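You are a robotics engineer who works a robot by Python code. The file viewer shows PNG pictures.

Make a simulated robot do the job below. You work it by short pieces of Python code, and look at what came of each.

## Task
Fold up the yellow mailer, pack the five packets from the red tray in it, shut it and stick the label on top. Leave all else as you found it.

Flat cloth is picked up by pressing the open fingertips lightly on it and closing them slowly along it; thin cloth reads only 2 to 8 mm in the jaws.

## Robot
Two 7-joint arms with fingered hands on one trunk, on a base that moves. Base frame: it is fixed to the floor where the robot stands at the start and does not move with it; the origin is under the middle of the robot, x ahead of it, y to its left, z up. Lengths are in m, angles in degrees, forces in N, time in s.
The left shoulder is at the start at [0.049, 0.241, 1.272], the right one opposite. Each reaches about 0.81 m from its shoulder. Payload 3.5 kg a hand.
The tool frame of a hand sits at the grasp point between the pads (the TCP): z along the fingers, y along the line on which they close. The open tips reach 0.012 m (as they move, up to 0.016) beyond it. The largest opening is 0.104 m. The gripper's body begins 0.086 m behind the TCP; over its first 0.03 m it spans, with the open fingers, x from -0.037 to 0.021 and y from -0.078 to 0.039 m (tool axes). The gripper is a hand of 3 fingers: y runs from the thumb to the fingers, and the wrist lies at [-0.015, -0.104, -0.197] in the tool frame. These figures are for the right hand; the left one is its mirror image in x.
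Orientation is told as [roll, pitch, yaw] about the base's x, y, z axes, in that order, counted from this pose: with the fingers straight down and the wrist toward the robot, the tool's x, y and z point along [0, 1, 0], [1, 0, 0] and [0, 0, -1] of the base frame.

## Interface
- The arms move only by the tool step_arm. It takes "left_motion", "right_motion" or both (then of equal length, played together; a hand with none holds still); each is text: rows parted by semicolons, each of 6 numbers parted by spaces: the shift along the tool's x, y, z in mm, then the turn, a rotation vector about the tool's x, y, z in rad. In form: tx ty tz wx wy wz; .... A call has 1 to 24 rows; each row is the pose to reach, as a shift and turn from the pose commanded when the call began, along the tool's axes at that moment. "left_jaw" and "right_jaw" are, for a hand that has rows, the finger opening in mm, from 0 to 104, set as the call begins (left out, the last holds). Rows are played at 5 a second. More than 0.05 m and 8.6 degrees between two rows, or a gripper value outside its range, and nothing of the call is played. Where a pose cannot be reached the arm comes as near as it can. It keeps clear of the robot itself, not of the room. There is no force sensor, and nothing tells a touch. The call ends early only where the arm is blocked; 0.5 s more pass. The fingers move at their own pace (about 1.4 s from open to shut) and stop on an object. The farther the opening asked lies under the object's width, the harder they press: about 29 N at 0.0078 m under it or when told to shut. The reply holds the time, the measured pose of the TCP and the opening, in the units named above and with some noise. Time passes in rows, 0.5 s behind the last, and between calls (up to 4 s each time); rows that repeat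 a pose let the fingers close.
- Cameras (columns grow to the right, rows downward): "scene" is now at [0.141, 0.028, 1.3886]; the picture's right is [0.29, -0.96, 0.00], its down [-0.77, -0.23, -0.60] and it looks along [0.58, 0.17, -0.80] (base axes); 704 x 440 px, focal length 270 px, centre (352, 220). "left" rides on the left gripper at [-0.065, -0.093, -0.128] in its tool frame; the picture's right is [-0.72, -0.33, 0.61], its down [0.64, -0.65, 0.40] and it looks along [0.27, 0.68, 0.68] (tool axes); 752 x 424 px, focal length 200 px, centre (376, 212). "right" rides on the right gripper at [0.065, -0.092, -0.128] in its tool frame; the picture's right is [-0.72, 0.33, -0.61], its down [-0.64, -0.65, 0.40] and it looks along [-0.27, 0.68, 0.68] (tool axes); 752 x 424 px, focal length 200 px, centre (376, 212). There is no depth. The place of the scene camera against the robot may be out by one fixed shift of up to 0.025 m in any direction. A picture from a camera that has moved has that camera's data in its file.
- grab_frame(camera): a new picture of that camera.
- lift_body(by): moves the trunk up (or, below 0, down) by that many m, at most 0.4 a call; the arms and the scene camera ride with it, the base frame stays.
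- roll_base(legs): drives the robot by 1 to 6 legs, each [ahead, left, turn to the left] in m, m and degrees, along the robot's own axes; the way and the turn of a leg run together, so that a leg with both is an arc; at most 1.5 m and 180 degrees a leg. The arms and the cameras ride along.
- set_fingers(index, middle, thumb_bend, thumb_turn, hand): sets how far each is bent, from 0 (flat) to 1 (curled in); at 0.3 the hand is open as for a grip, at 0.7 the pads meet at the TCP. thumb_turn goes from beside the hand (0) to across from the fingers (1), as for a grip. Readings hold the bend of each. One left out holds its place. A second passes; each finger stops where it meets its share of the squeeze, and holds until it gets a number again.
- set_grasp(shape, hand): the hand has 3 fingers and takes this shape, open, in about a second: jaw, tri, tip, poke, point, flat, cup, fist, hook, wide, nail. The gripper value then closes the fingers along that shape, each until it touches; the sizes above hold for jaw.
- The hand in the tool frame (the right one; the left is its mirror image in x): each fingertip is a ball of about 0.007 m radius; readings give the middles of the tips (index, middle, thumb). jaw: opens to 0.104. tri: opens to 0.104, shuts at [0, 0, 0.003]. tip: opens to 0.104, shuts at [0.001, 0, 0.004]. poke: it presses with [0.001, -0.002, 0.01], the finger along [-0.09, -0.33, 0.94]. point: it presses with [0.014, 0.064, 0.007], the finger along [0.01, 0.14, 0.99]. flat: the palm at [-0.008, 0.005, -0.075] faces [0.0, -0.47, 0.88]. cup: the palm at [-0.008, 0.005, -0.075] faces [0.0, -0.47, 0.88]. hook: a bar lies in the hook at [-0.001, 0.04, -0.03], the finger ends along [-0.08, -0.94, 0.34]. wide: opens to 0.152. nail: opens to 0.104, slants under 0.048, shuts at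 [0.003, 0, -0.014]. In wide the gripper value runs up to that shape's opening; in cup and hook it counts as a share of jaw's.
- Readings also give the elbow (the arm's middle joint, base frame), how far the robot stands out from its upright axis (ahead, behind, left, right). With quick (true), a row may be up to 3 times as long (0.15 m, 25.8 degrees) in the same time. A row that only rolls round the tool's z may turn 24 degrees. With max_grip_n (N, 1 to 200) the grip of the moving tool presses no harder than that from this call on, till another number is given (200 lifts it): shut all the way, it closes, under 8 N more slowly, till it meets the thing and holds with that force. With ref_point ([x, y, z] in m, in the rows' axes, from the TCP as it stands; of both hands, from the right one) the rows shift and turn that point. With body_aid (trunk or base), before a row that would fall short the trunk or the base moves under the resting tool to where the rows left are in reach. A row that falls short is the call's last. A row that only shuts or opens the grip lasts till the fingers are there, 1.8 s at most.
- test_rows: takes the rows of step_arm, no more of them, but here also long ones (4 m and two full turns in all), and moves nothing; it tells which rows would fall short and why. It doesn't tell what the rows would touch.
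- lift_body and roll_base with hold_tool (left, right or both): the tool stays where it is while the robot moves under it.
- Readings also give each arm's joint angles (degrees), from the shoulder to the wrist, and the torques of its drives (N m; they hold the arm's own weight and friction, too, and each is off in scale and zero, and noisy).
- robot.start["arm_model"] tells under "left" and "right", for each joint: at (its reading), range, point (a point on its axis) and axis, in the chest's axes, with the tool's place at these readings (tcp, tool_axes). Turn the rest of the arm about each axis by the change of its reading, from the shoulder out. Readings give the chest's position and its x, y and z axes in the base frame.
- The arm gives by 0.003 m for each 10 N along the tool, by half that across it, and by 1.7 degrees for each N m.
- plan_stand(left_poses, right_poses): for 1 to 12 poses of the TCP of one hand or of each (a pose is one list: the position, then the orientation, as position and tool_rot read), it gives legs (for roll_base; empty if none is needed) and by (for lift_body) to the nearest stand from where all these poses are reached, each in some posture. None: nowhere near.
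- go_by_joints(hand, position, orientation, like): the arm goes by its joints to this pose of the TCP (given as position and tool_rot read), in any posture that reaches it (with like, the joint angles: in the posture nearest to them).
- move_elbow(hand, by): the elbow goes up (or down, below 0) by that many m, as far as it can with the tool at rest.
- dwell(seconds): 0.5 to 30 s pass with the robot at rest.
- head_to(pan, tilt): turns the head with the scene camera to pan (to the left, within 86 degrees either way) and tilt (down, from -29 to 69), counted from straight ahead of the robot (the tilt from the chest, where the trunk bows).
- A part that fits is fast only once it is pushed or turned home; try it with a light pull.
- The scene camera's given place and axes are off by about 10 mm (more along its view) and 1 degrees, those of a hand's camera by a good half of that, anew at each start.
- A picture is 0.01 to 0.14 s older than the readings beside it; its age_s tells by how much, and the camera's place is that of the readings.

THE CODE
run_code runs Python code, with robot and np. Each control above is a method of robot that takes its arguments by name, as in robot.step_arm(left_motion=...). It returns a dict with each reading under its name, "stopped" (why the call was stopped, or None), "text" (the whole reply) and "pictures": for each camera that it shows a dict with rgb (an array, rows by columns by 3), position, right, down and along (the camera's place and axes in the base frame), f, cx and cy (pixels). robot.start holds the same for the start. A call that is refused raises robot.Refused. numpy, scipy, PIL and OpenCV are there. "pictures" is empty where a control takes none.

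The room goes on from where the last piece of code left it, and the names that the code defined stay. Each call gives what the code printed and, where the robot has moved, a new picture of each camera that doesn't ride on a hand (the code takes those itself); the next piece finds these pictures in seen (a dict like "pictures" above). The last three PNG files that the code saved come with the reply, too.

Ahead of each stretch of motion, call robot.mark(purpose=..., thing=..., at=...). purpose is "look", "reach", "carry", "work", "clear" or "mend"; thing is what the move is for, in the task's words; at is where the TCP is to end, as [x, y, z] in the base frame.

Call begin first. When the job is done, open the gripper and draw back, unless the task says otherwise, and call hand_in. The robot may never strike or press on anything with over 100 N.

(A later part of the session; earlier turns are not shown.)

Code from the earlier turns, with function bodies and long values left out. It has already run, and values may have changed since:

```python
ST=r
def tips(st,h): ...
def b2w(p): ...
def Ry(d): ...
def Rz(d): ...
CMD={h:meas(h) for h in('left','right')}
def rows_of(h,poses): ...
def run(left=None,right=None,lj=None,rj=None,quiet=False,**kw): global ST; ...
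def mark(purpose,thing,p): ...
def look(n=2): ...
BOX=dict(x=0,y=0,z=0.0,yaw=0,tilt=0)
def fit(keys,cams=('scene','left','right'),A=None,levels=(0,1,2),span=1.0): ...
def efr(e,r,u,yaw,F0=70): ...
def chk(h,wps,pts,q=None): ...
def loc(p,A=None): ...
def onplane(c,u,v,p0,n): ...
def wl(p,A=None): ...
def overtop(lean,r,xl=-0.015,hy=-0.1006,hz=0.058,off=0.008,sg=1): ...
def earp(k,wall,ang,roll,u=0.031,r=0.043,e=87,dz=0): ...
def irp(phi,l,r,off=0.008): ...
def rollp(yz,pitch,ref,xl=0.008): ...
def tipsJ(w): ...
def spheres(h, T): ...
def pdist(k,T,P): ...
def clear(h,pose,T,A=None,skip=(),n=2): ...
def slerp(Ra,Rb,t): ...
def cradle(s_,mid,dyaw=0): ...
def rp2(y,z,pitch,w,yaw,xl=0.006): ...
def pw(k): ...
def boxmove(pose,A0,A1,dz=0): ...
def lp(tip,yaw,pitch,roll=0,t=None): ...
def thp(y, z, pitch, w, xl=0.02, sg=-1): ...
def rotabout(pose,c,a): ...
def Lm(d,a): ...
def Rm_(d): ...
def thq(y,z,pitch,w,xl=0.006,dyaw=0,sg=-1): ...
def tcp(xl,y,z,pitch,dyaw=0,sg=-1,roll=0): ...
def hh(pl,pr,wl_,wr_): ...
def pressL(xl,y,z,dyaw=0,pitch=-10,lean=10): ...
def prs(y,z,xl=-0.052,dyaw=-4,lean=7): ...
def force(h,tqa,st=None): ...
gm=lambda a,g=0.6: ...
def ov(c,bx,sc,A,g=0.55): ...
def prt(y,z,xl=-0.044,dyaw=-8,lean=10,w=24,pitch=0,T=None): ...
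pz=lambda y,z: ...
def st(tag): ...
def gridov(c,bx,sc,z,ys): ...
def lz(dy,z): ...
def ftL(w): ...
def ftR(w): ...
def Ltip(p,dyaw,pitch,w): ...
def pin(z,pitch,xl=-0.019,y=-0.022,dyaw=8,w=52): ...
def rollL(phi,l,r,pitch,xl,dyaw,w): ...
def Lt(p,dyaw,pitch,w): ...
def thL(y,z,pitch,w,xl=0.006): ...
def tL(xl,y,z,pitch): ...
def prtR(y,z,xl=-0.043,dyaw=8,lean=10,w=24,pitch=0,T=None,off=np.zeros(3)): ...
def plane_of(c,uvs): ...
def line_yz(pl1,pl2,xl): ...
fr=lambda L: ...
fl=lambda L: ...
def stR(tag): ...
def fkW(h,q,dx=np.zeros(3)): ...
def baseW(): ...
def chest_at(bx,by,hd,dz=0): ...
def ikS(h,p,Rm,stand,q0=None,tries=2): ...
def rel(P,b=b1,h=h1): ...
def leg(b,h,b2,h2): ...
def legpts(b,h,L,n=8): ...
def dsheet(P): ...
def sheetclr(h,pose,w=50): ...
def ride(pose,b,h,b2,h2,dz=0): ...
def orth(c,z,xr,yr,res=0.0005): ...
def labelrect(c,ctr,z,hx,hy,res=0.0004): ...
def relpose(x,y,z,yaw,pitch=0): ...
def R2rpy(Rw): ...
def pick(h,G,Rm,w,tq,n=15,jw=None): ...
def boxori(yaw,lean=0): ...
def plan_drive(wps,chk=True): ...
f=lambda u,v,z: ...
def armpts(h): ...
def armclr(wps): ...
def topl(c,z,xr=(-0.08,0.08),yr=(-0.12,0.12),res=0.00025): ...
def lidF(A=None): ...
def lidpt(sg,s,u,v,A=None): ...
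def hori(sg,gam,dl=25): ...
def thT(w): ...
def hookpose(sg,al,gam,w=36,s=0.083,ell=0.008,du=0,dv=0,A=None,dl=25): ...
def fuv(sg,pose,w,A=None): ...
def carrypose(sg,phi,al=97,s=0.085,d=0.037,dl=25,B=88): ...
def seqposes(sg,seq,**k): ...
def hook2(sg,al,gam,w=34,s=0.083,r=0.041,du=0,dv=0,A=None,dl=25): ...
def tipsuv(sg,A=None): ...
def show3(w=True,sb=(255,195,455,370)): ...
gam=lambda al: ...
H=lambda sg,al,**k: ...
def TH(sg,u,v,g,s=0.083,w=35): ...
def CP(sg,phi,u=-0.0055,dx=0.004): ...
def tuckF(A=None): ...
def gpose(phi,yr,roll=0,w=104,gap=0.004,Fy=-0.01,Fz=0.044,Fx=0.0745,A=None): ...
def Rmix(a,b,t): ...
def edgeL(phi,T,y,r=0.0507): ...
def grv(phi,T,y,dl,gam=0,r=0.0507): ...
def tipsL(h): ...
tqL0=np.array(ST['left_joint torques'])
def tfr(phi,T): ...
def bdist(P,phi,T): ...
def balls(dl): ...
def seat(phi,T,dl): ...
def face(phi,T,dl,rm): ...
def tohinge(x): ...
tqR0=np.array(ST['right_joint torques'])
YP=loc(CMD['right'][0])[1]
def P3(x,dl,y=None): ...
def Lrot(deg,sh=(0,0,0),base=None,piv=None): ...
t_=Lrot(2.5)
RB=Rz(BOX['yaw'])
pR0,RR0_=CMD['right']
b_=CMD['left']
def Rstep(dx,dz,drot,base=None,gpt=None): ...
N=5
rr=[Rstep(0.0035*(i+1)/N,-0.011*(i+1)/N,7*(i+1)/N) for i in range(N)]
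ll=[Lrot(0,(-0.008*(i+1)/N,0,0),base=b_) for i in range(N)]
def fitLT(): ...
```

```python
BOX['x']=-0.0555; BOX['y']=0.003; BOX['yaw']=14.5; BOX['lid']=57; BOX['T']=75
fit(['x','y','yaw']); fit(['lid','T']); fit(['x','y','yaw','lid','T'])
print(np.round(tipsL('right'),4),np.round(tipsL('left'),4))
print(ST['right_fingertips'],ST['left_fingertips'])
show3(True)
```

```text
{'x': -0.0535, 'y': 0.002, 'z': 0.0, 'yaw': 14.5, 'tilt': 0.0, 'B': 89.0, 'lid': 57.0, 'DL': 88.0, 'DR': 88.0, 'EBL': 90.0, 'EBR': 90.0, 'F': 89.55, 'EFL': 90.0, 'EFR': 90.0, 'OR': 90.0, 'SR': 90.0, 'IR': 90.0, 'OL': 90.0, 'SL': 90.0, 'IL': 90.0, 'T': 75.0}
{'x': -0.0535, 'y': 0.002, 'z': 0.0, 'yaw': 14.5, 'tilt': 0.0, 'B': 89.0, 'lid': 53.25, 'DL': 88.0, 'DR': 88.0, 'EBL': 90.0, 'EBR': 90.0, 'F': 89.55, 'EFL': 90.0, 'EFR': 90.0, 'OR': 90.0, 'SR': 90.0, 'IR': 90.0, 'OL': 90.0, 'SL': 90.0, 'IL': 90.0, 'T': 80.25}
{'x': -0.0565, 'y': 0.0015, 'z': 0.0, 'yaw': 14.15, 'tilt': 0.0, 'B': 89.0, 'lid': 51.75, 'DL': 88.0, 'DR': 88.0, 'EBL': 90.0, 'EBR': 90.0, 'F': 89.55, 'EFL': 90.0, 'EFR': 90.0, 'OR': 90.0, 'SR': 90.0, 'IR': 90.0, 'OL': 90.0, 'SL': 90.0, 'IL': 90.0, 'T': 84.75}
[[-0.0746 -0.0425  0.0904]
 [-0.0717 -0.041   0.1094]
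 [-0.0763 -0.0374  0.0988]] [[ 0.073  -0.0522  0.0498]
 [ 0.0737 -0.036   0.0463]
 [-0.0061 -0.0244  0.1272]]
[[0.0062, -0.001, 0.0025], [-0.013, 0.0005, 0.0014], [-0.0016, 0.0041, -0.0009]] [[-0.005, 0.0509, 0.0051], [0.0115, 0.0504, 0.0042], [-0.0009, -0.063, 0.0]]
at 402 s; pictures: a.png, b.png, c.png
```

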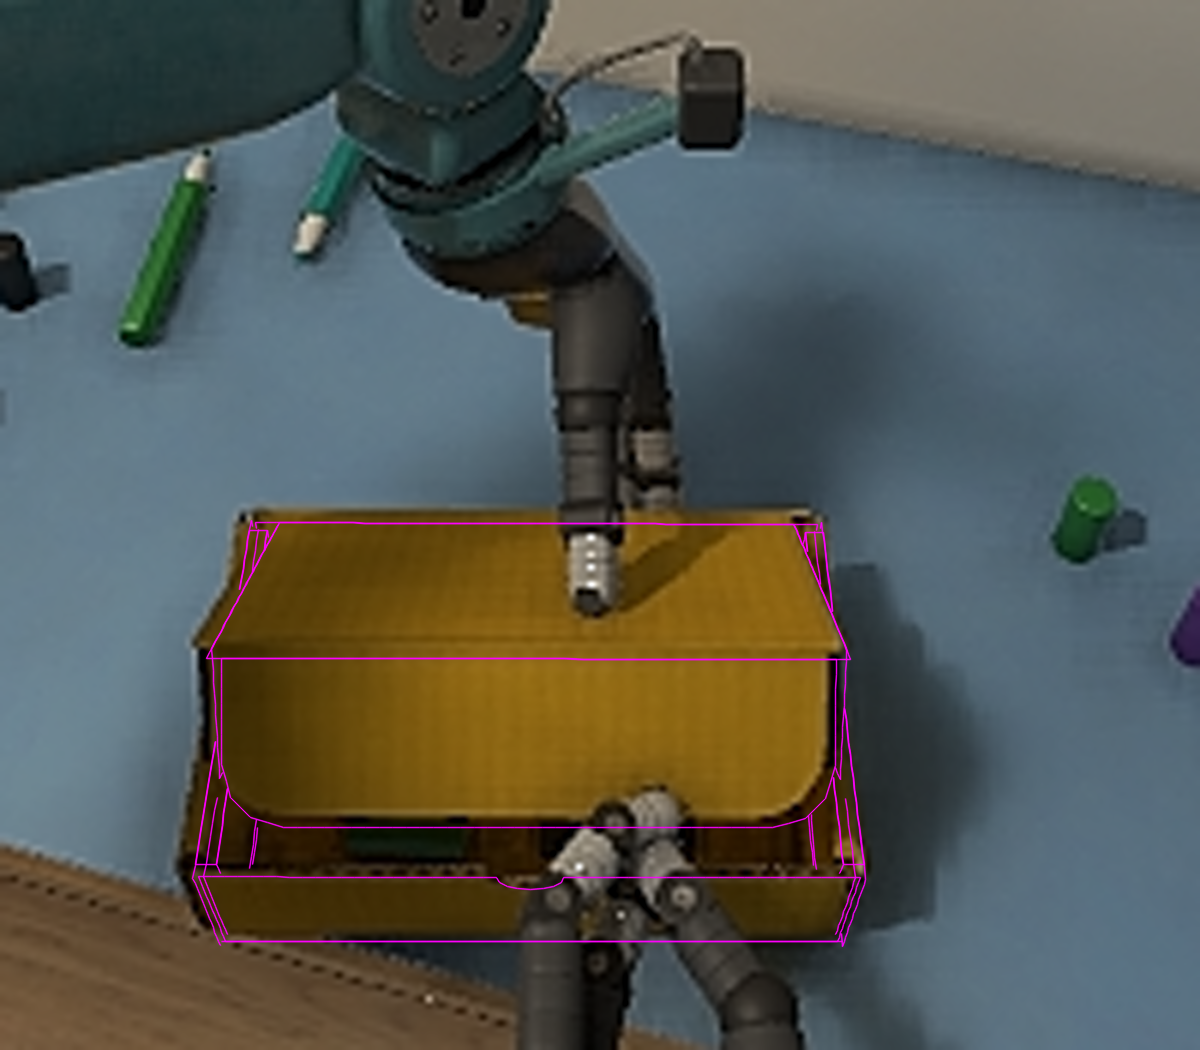

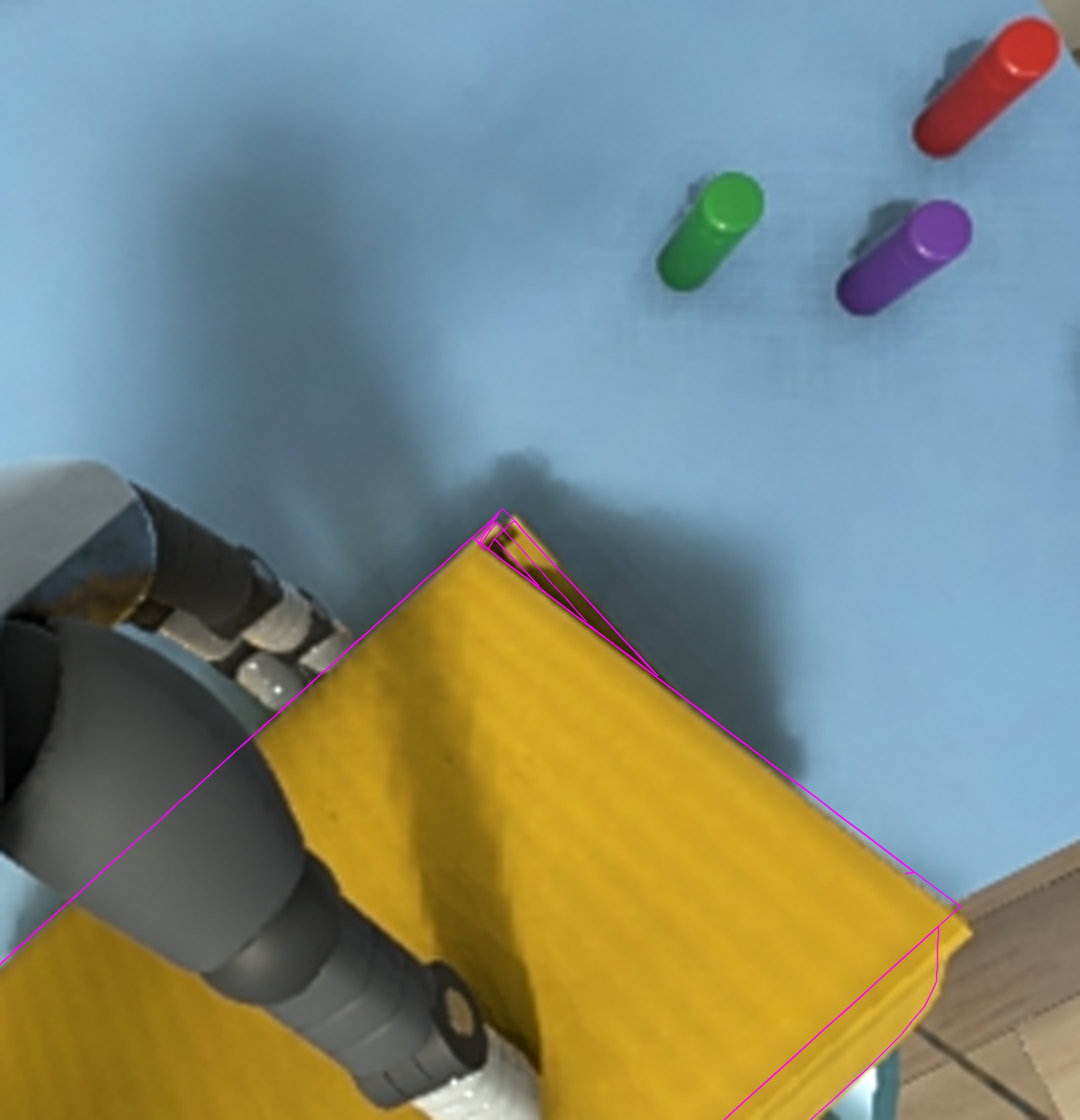

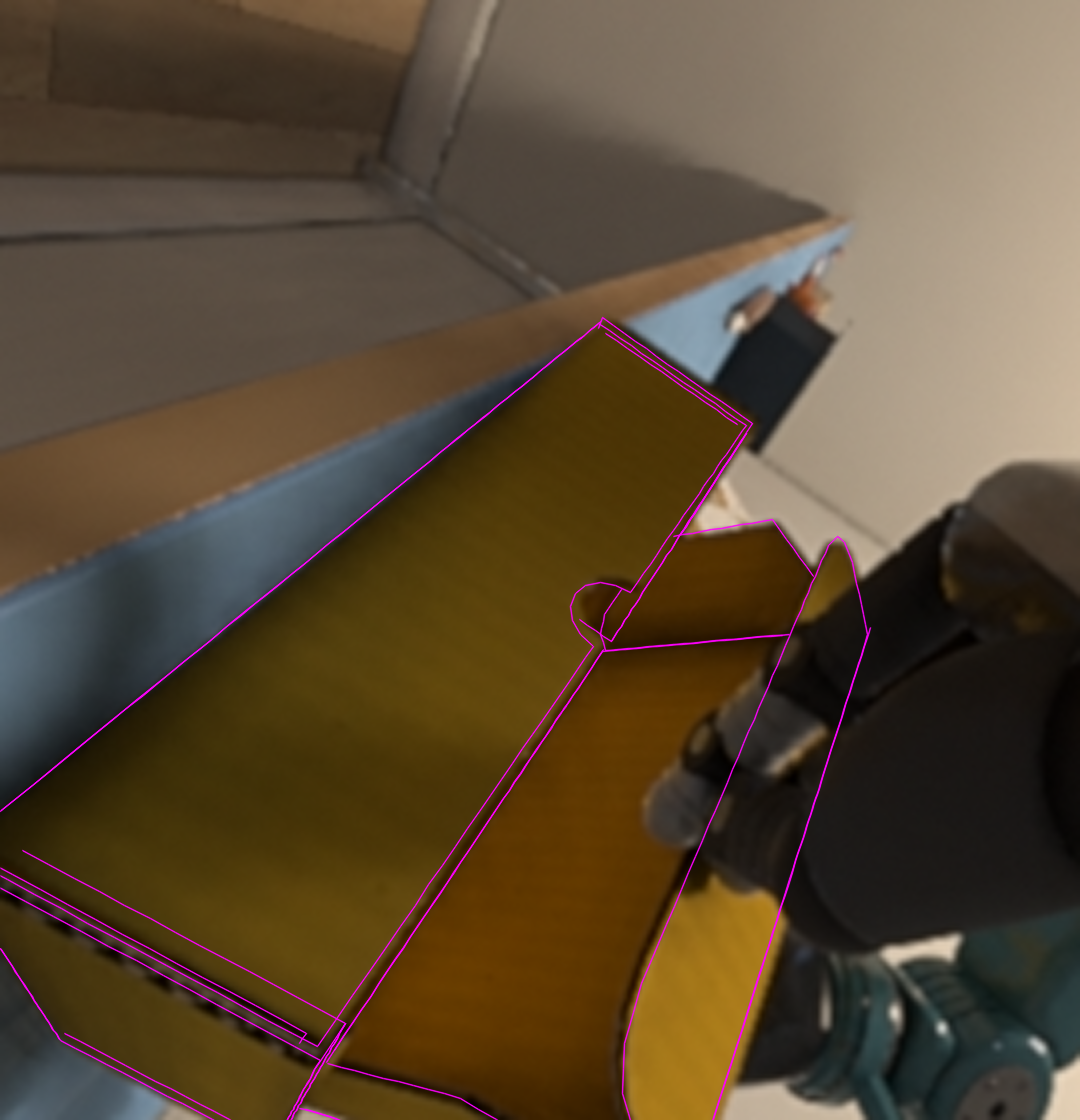

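```python
RB=Rz(BOX['yaw'])
bR=CMD['right']; bL=CMD['left']
pivL=b2w(np.mean(tips(ST,'left')[:2],axis=0))
midT=[-0.013,0.0005,0.0014]
sched=[(0.0028,-0.0048,0,-0.8),(0.0062,-0.0092,-1,-1.8),(0.0100,-0.0131,-2,-3.0),(0.0142,-0.0160,-2,-4.5),(0.0152,-0.0162,-1,-6.3),(0.0158,-0.0162,1,-8.1),(0.0163,-0.0162,3,-9.8)]
rr=[Rstep(a,b,c,base=bR,gpt=midT) for a,b,c,d in sched]
ll=[Lrot(d,(0,0,0),base=bL,piv=pivL) for a,b,c,d in sched]
r=robot.test_rows(right_motion=rows_of('right',rr),left_motion=rows_of('left',ll)); print(r['text'])
if 'every row' in r['text']:
    mark('work','tuck flap of the yellow mailer',rr[-1][0])
    run(left=ll,right=rr)
    print(force('left',tqL0),force('right',tqR0))
    look(3); BOX['lid']=61; BOX['T']=105
    fit(['x','y','yaw']); fit(['lid','T']); fit(['x','y','yaw','lid','T'])
    print(np.round(tipsL('right'),4),np.round(tipsL('left'),4))
    show3(True)
```

```text
every row is in reach
left fingertips at the last pose, as now bent (base frame): [[0.664, 0.054, 0.85], [0.656, 0.067, 0.847], [0.572, 0.03, 0.913]]
right fingertips at the last pose, as now bent (base frame): [[0.557, -0.003, 0.875], [0.559, -0.002, 0.894], [0.553, -0.001, 0.884]]
t 404.4
left p [-0.0166 -0.0247  0.0819] err mm [2.5 0.5 4.3] deg [-0.2  0.9 -0.1] w 0.1019 bend [0.3, 0.3, 0.33, 0.98] 
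   q [78.7, 10.5, -100.2, 69.5, 85.9, -58.3, 55.1] tq [6.21, -1.72, 2.61, 2.48, 0.43, -0.06, -0.12] 
   tips [[0.0327, -0.0308, 0.0493], [0.0299, -0.0156, 0.0443], [-0.0684, -0.0245, 0.1131]]
right p [-0.102  -0.0551  0.0757] err mm [-3.3  0.2 -3.5] deg [-0.1  0.6  0.4] w 0.0001 bend [0.72, 0.72, 0.77, 1.0] 
   q [55.9, 26.8, -129.2, 109.5, 119.0, 73.5, -146.2] tq [13.53, -1.17, 6.64, 4.71, -2.31, 1.71, -0.29] 
   tips [[-0.1, -0.055, 0.0692], [-0.0987, -0.0537, 0.0883], [-0.1036, -0.0513, 0.0774]]
[-4.7 -2.4 -7.8] [6.  3.9 7.8]
{'x': -0.06, 'y': 0.007, 'z': 0.0, 'yaw': 21.5, 'tilt': 0.0, 'B': 89.0, 'lid': 61.0, 'DL': 88.0, 'DR': 88.0, 'EBL': 90.0, 'EBR': 90.0, 'F': 89.55, 'EFL': 90.0, 'EFR': 90.0, 'OR': 90.0, 'SR': 90.0, 'IR': 90.0, 'OL': 90.0, 'SL': 90.0, 'IL': 90.0, 'T': 105.0}
{'x': -0.06, 'y': 0.007, 'z': 0.0, 'yaw': 21.5, 'tilt': 0.0, 'B': 89.0, 'lid': 59.5, 'DL': 88.0, 'DR': 88.0, 'EBL': 90.0, 'EBR': 90.0, 'F': 89.55, 'EFL': 90.0, 'EFR': 90.0, 'OR': 90.0, 'SR': 90.0, 'IR': 90.0, 'OL': 90.0, 'SL': 90.0, 'IL': 90.0, 'T': 93.75}
{'x': -0.0625, 'y': 0.0055, 'z': 0.0, 'yaw': 22.9, 'tilt': 0.0, 'B': 89.0, 'lid': 63.25, 'DL': 88.0, 'DR': 88.0, 'EBL': 90.0, 'EBR': 90.0, 'F': 89.55, 'EFL': 90.0, 'EFR': 90.0, 'OR': 90.0, 'SR': 90.0, 'IR': 90.0, 'OL': 90.0, 'SL': 90.0, 'IL': 90.0, 'T': 93.75}
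[[-0.0581 -0.0411  0.0692]
 [-0.0563 -0.0404  0.0883]
 [-0.06   -0.0363  0.0774]] [[ 0.0736 -0.0705  0.0493]
 [ 0.0769 -0.0554  0.0443]
 [-0.0171 -0.0254  0.1131]]
at 404 s; pictures: scene, a.png, b.png, c.png
```

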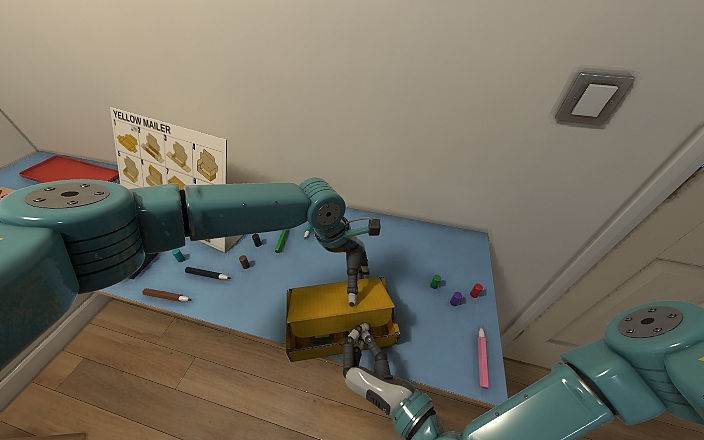

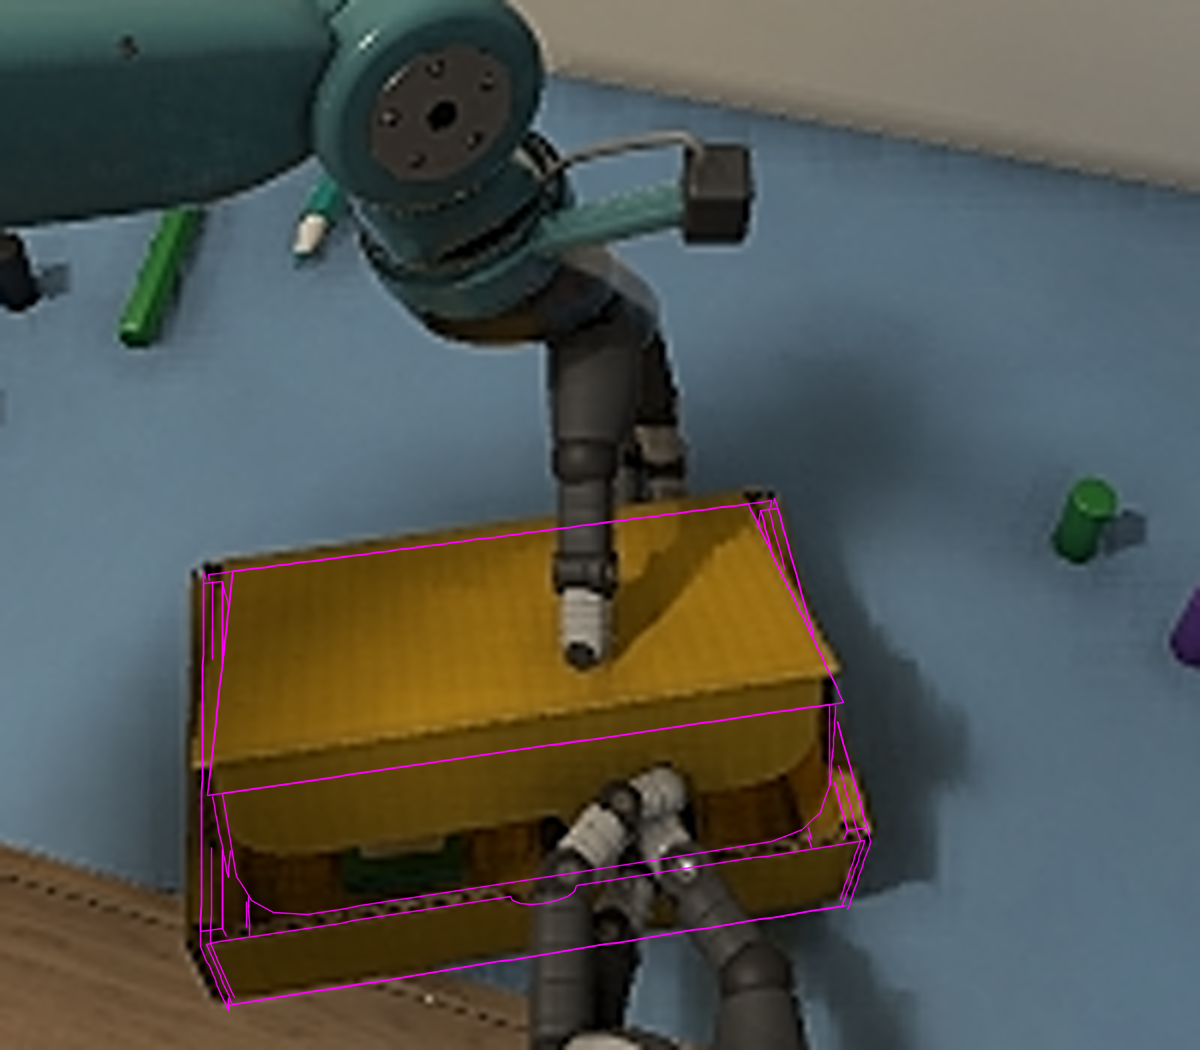

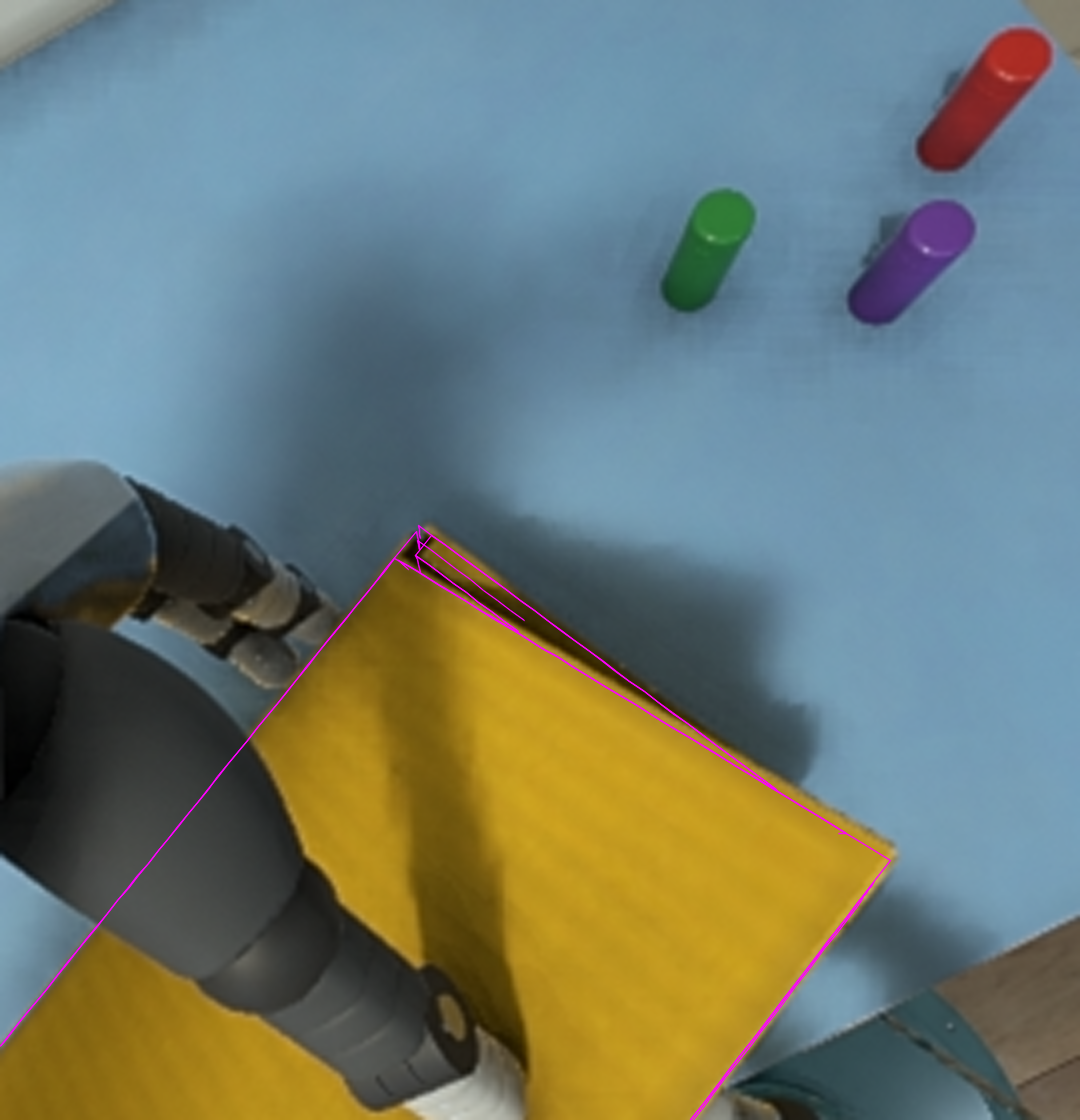

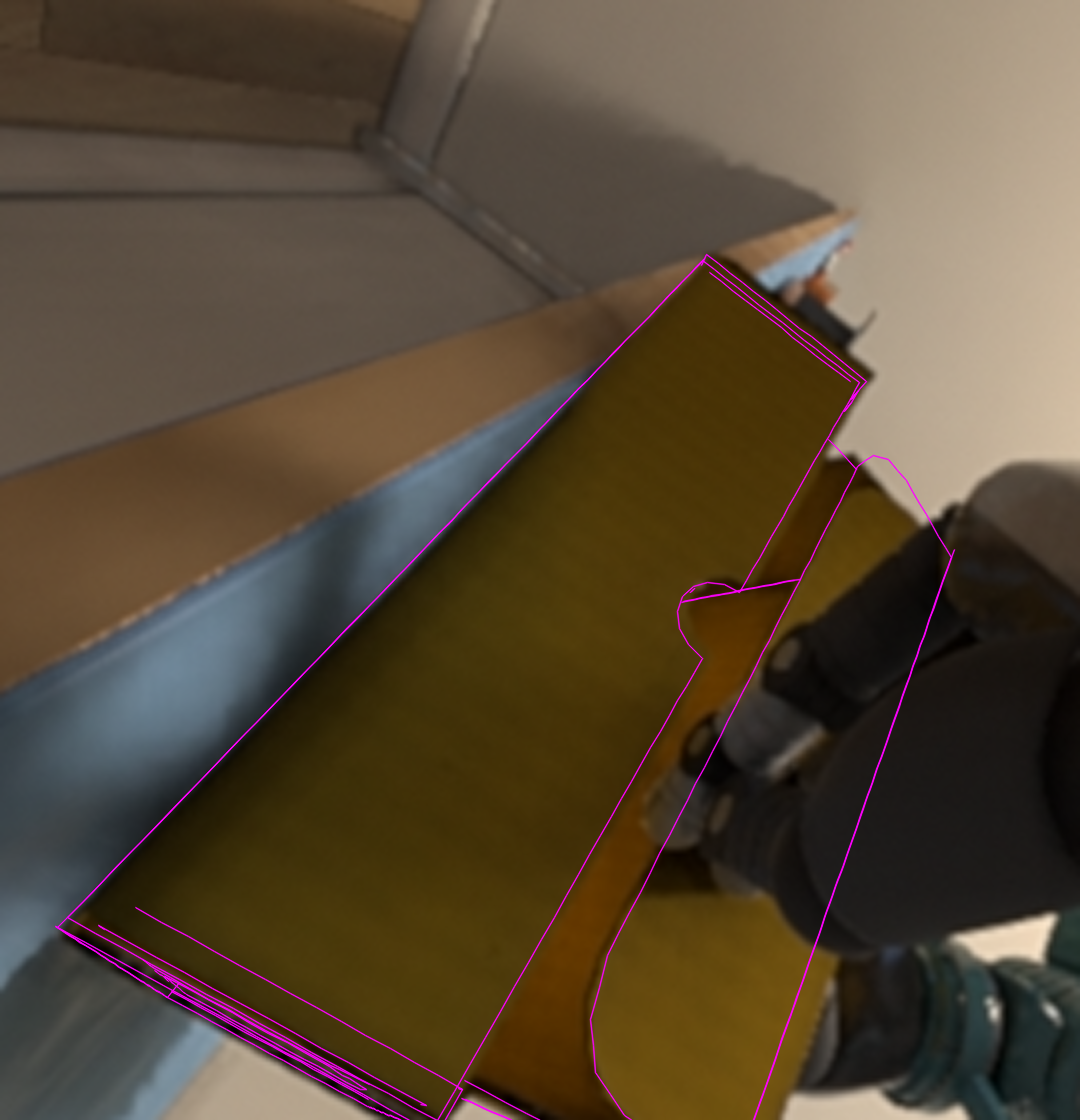

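```python
import io,contextlib
def qfit(keys,A,**k):
    with contextlib.redirect_stdout(io.StringIO()): fit(keys,A=A,**k)
for l0,T0 in [(59,112),(57,115),(61,110)]:
    A=dict(BOX); A['lid']=l0; A['T']=T0
    qfit(['lid','T'],A,span=0.5); qfit(['x','y','yaw','lid','T'],A,span=0.4)
    print({k:round(float(A[k]),4) for k in ['x','y','yaw','lid','T']})
BOX.update(x=-0.0615,y=0.006,yaw=22.5,lid=59,T=112)
print(np.round(tipsL('right'),4),np.round(tipsL('left'),4), np.round(edgeL(32,112,0),4))
show3(True)
```

```text
{'x': -0.0631, 'y': 0.0055, 'yaw': 22.9, 'lid': 59.0, 'T': 112.9}
{'x': -0.0626, 'y': 0.0065, 'yaw': 23.25, 'lid': 58.5, 'T': 111.55}
{'x': -0.0626, 'y': 0.0065, 'yaw': 23.25, 'lid': 58.75, 'T': 112.4}
[[-0.0589 -0.0416  0.0692]
 [-0.0572 -0.0409  0.0883]
 [-0.0608 -0.0368  0.0774]] [[ 0.073  -0.0701  0.0493]
 [ 0.0762 -0.055   0.0443]
 [-0.0181 -0.0256  0.1131]] [-0.0481  0.      0.0736]
at 404 s; pictures: a.png, b.png, c.png
```

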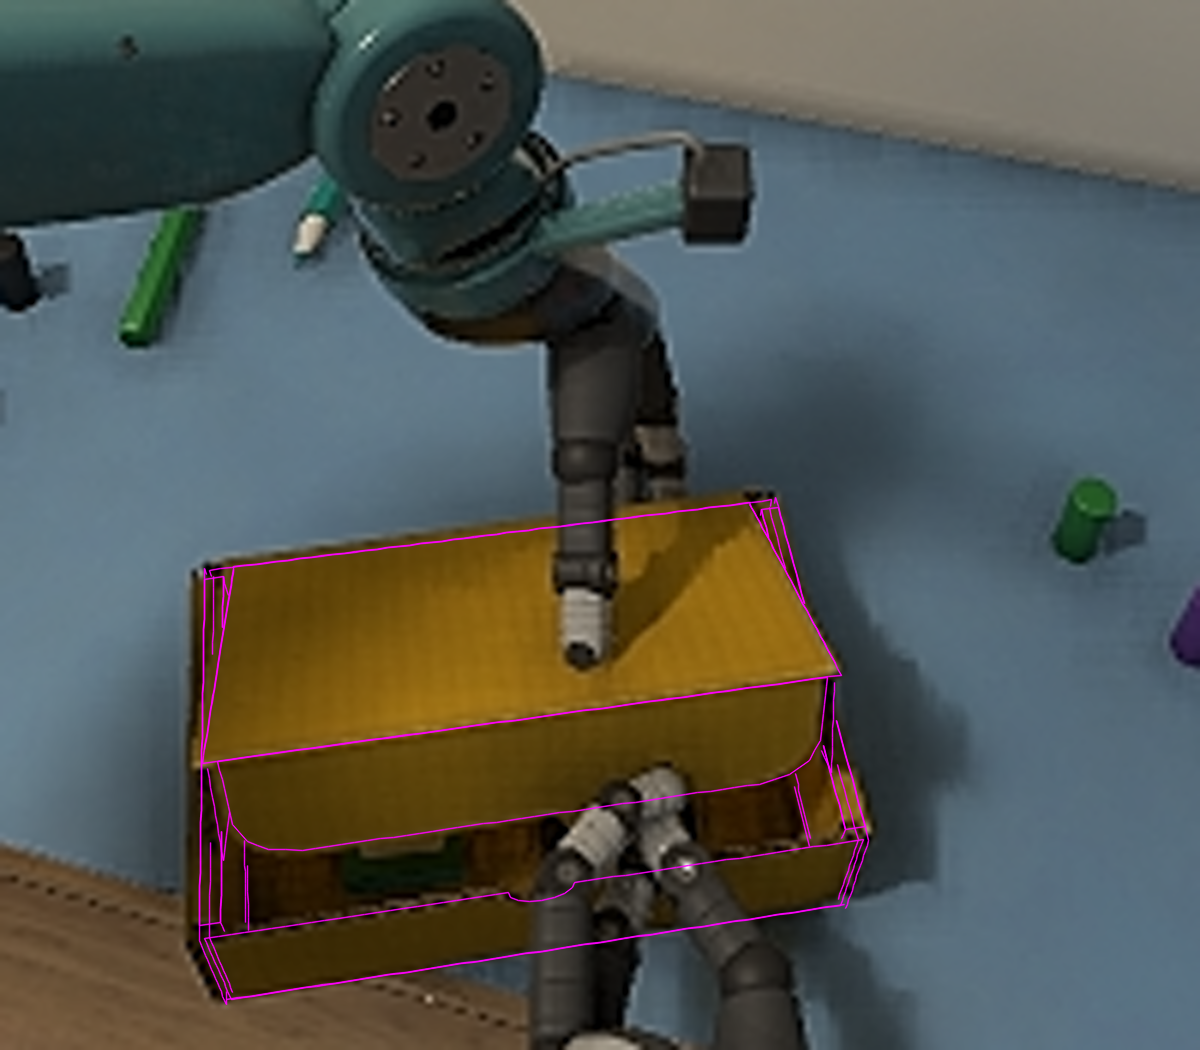

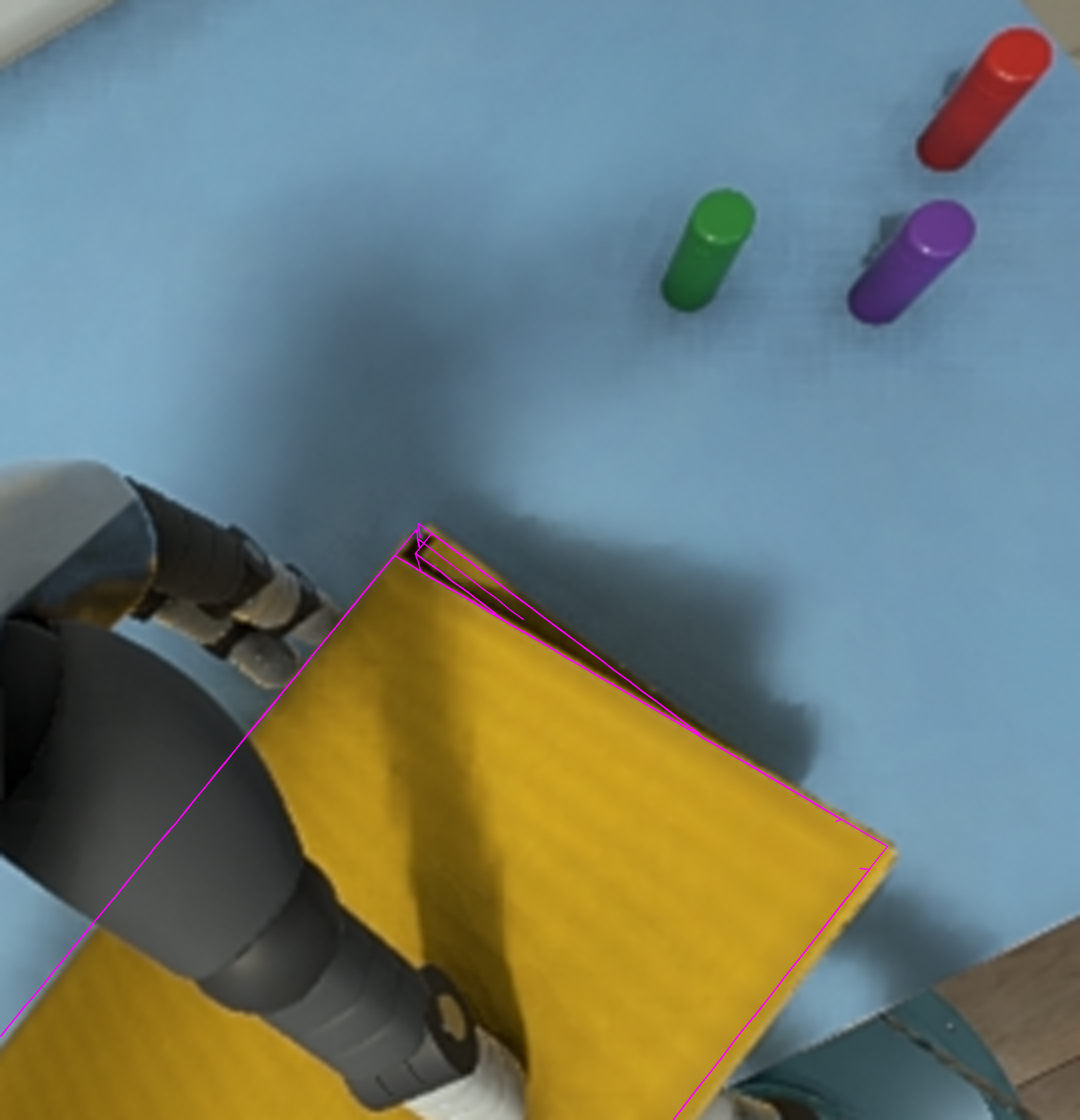

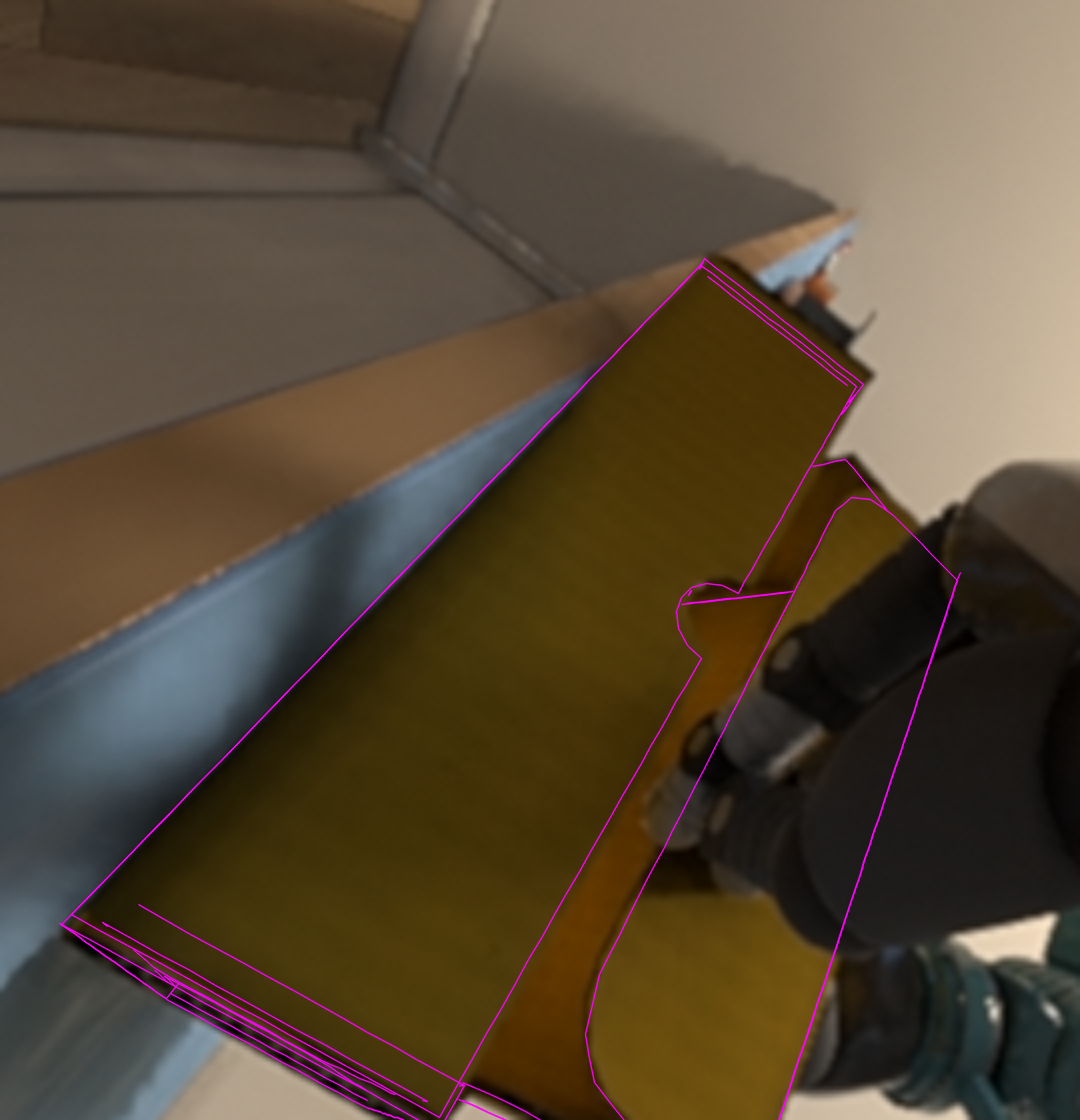

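```python
BOX.update(x=-0.0622,y=0.006,yaw=22.9,lid=59,T=112)
RB=Rz(BOX['yaw'])
bR=CMD['right']; bL=CMD['left']
pivL=b2w(np.mean(tips(ST,'left')[:2],axis=0))
idxT=[0.0062,-0.001,0.0025]
N=5
rr=[Rstep(-0.0015*(i+1)/N,0.002*min(1,(i+1)/2),3*(i+1)/N,base=bR,gpt=idxT) for i in range(N)]
ll=[Lrot(-10*(i+1)/N,(0.0015*(i+1)/N,0,0),base=bL,piv=pivL) for i in range(N)]
r=robot.test_rows(right_motion=rows_of('right',rr),left_motion=rows_of('left',ll)); print(r['text'])
if 'every row' in r['text']:
    mark('work','lid of the yellow mailer',ll[-1][0])
    run(left=ll,right=rr)
    print(force('left',tqL0),force('right',tqR0))
    look(3); BOX['lid']=70; BOX['T']=105
    qfit(['x','y','yaw'],BOX); qfit(['lid','T'],BOX,span=0.6); fit(['x','y','yaw','lid','T'],span=0.4)
    print(np.round(tipsL('right'),4),np.round(tipsL('left'),4))
    show3(True)
```

```text
every row is in reach
left fingertips at the last pose, as now bent (base frame): [[0.673, 0.057, 0.847], [0.666, 0.072, 0.843], [0.566, 0.027, 0.893]]
right fingertips at the last pose, as now bent (base frame): [[0.556, -0.005, 0.877], [0.557, -0.003, 0.896], [0.551, -0.002, 0.886]]
t 405.8
left p [-0.0176 -0.0262  0.0847] err mm [ 4.3  0.3 15.8] deg [-1.   2.7 -0.4] w 0.0956 bend [0.3, 0.3, 0.35, 0.97] 
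   q [81.9, 12.3, -105.1, 79.3, 75.3, -53.8, 67.1] tq [0.99, -2.66, -3.72, 2.3, -0.31, -0.14, -0.24] 
   tips [[0.0355, -0.031, 0.0585], [0.0333, -0.0156, 0.054], [-0.0768, -0.028, 0.1121]]
right p [-0.1044 -0.0569  0.0699] err mm [ -4.   -0.8 -11.3] deg [-0.8  1.3 -0.2] w 0.0001 bend [0.72, 0.73, 0.77, 1.0] 
   q [54.2, 26.0, -129.5, 107.3, 116.6, 75.2, -146.3] tq [17.87, -4.43, 10.71, 7.48, -5.35, 3.01, -0.8] 
   tips [[-0.103, -0.057, 0.0623], [-0.1018, -0.0572, 0.0815], [-0.1061, -0.0531, 0.0716]]
[ -3.   -4.8 -24.4] [ 5.1  6.1 22.2]
{'x': -0.068, 'y': 0.003, 'z': 0.0, 'yaw': 23.005, 'tilt': 0.0, 'B': 89.0, 'lid': 77.05, 'DL': 88.0, 'DR': 88.0, 'EBL': 90.0, 'EBR': 90.0, 'F': 89.55, 'EFL': 90.0, 'EFR': 90.0, 'OR': 90.0, 'SR': 90.0, 'IR': 90.0, 'OL': 90.0, 'SL': 90.0, 'IL': 90.0, 'T': 125.1}
[[-0.0557 -0.0416  0.0623]
 [-0.0546 -0.0422  0.0815]
 [-0.057  -0.0367  0.0716]] [[ 0.0819 -0.0717  0.0585]
 [ 0.086  -0.0567  0.054 ]
 [-0.0202 -0.0251  0.1121]]
at 408 s; pictures: scene, a.png, b.png, c.png
```

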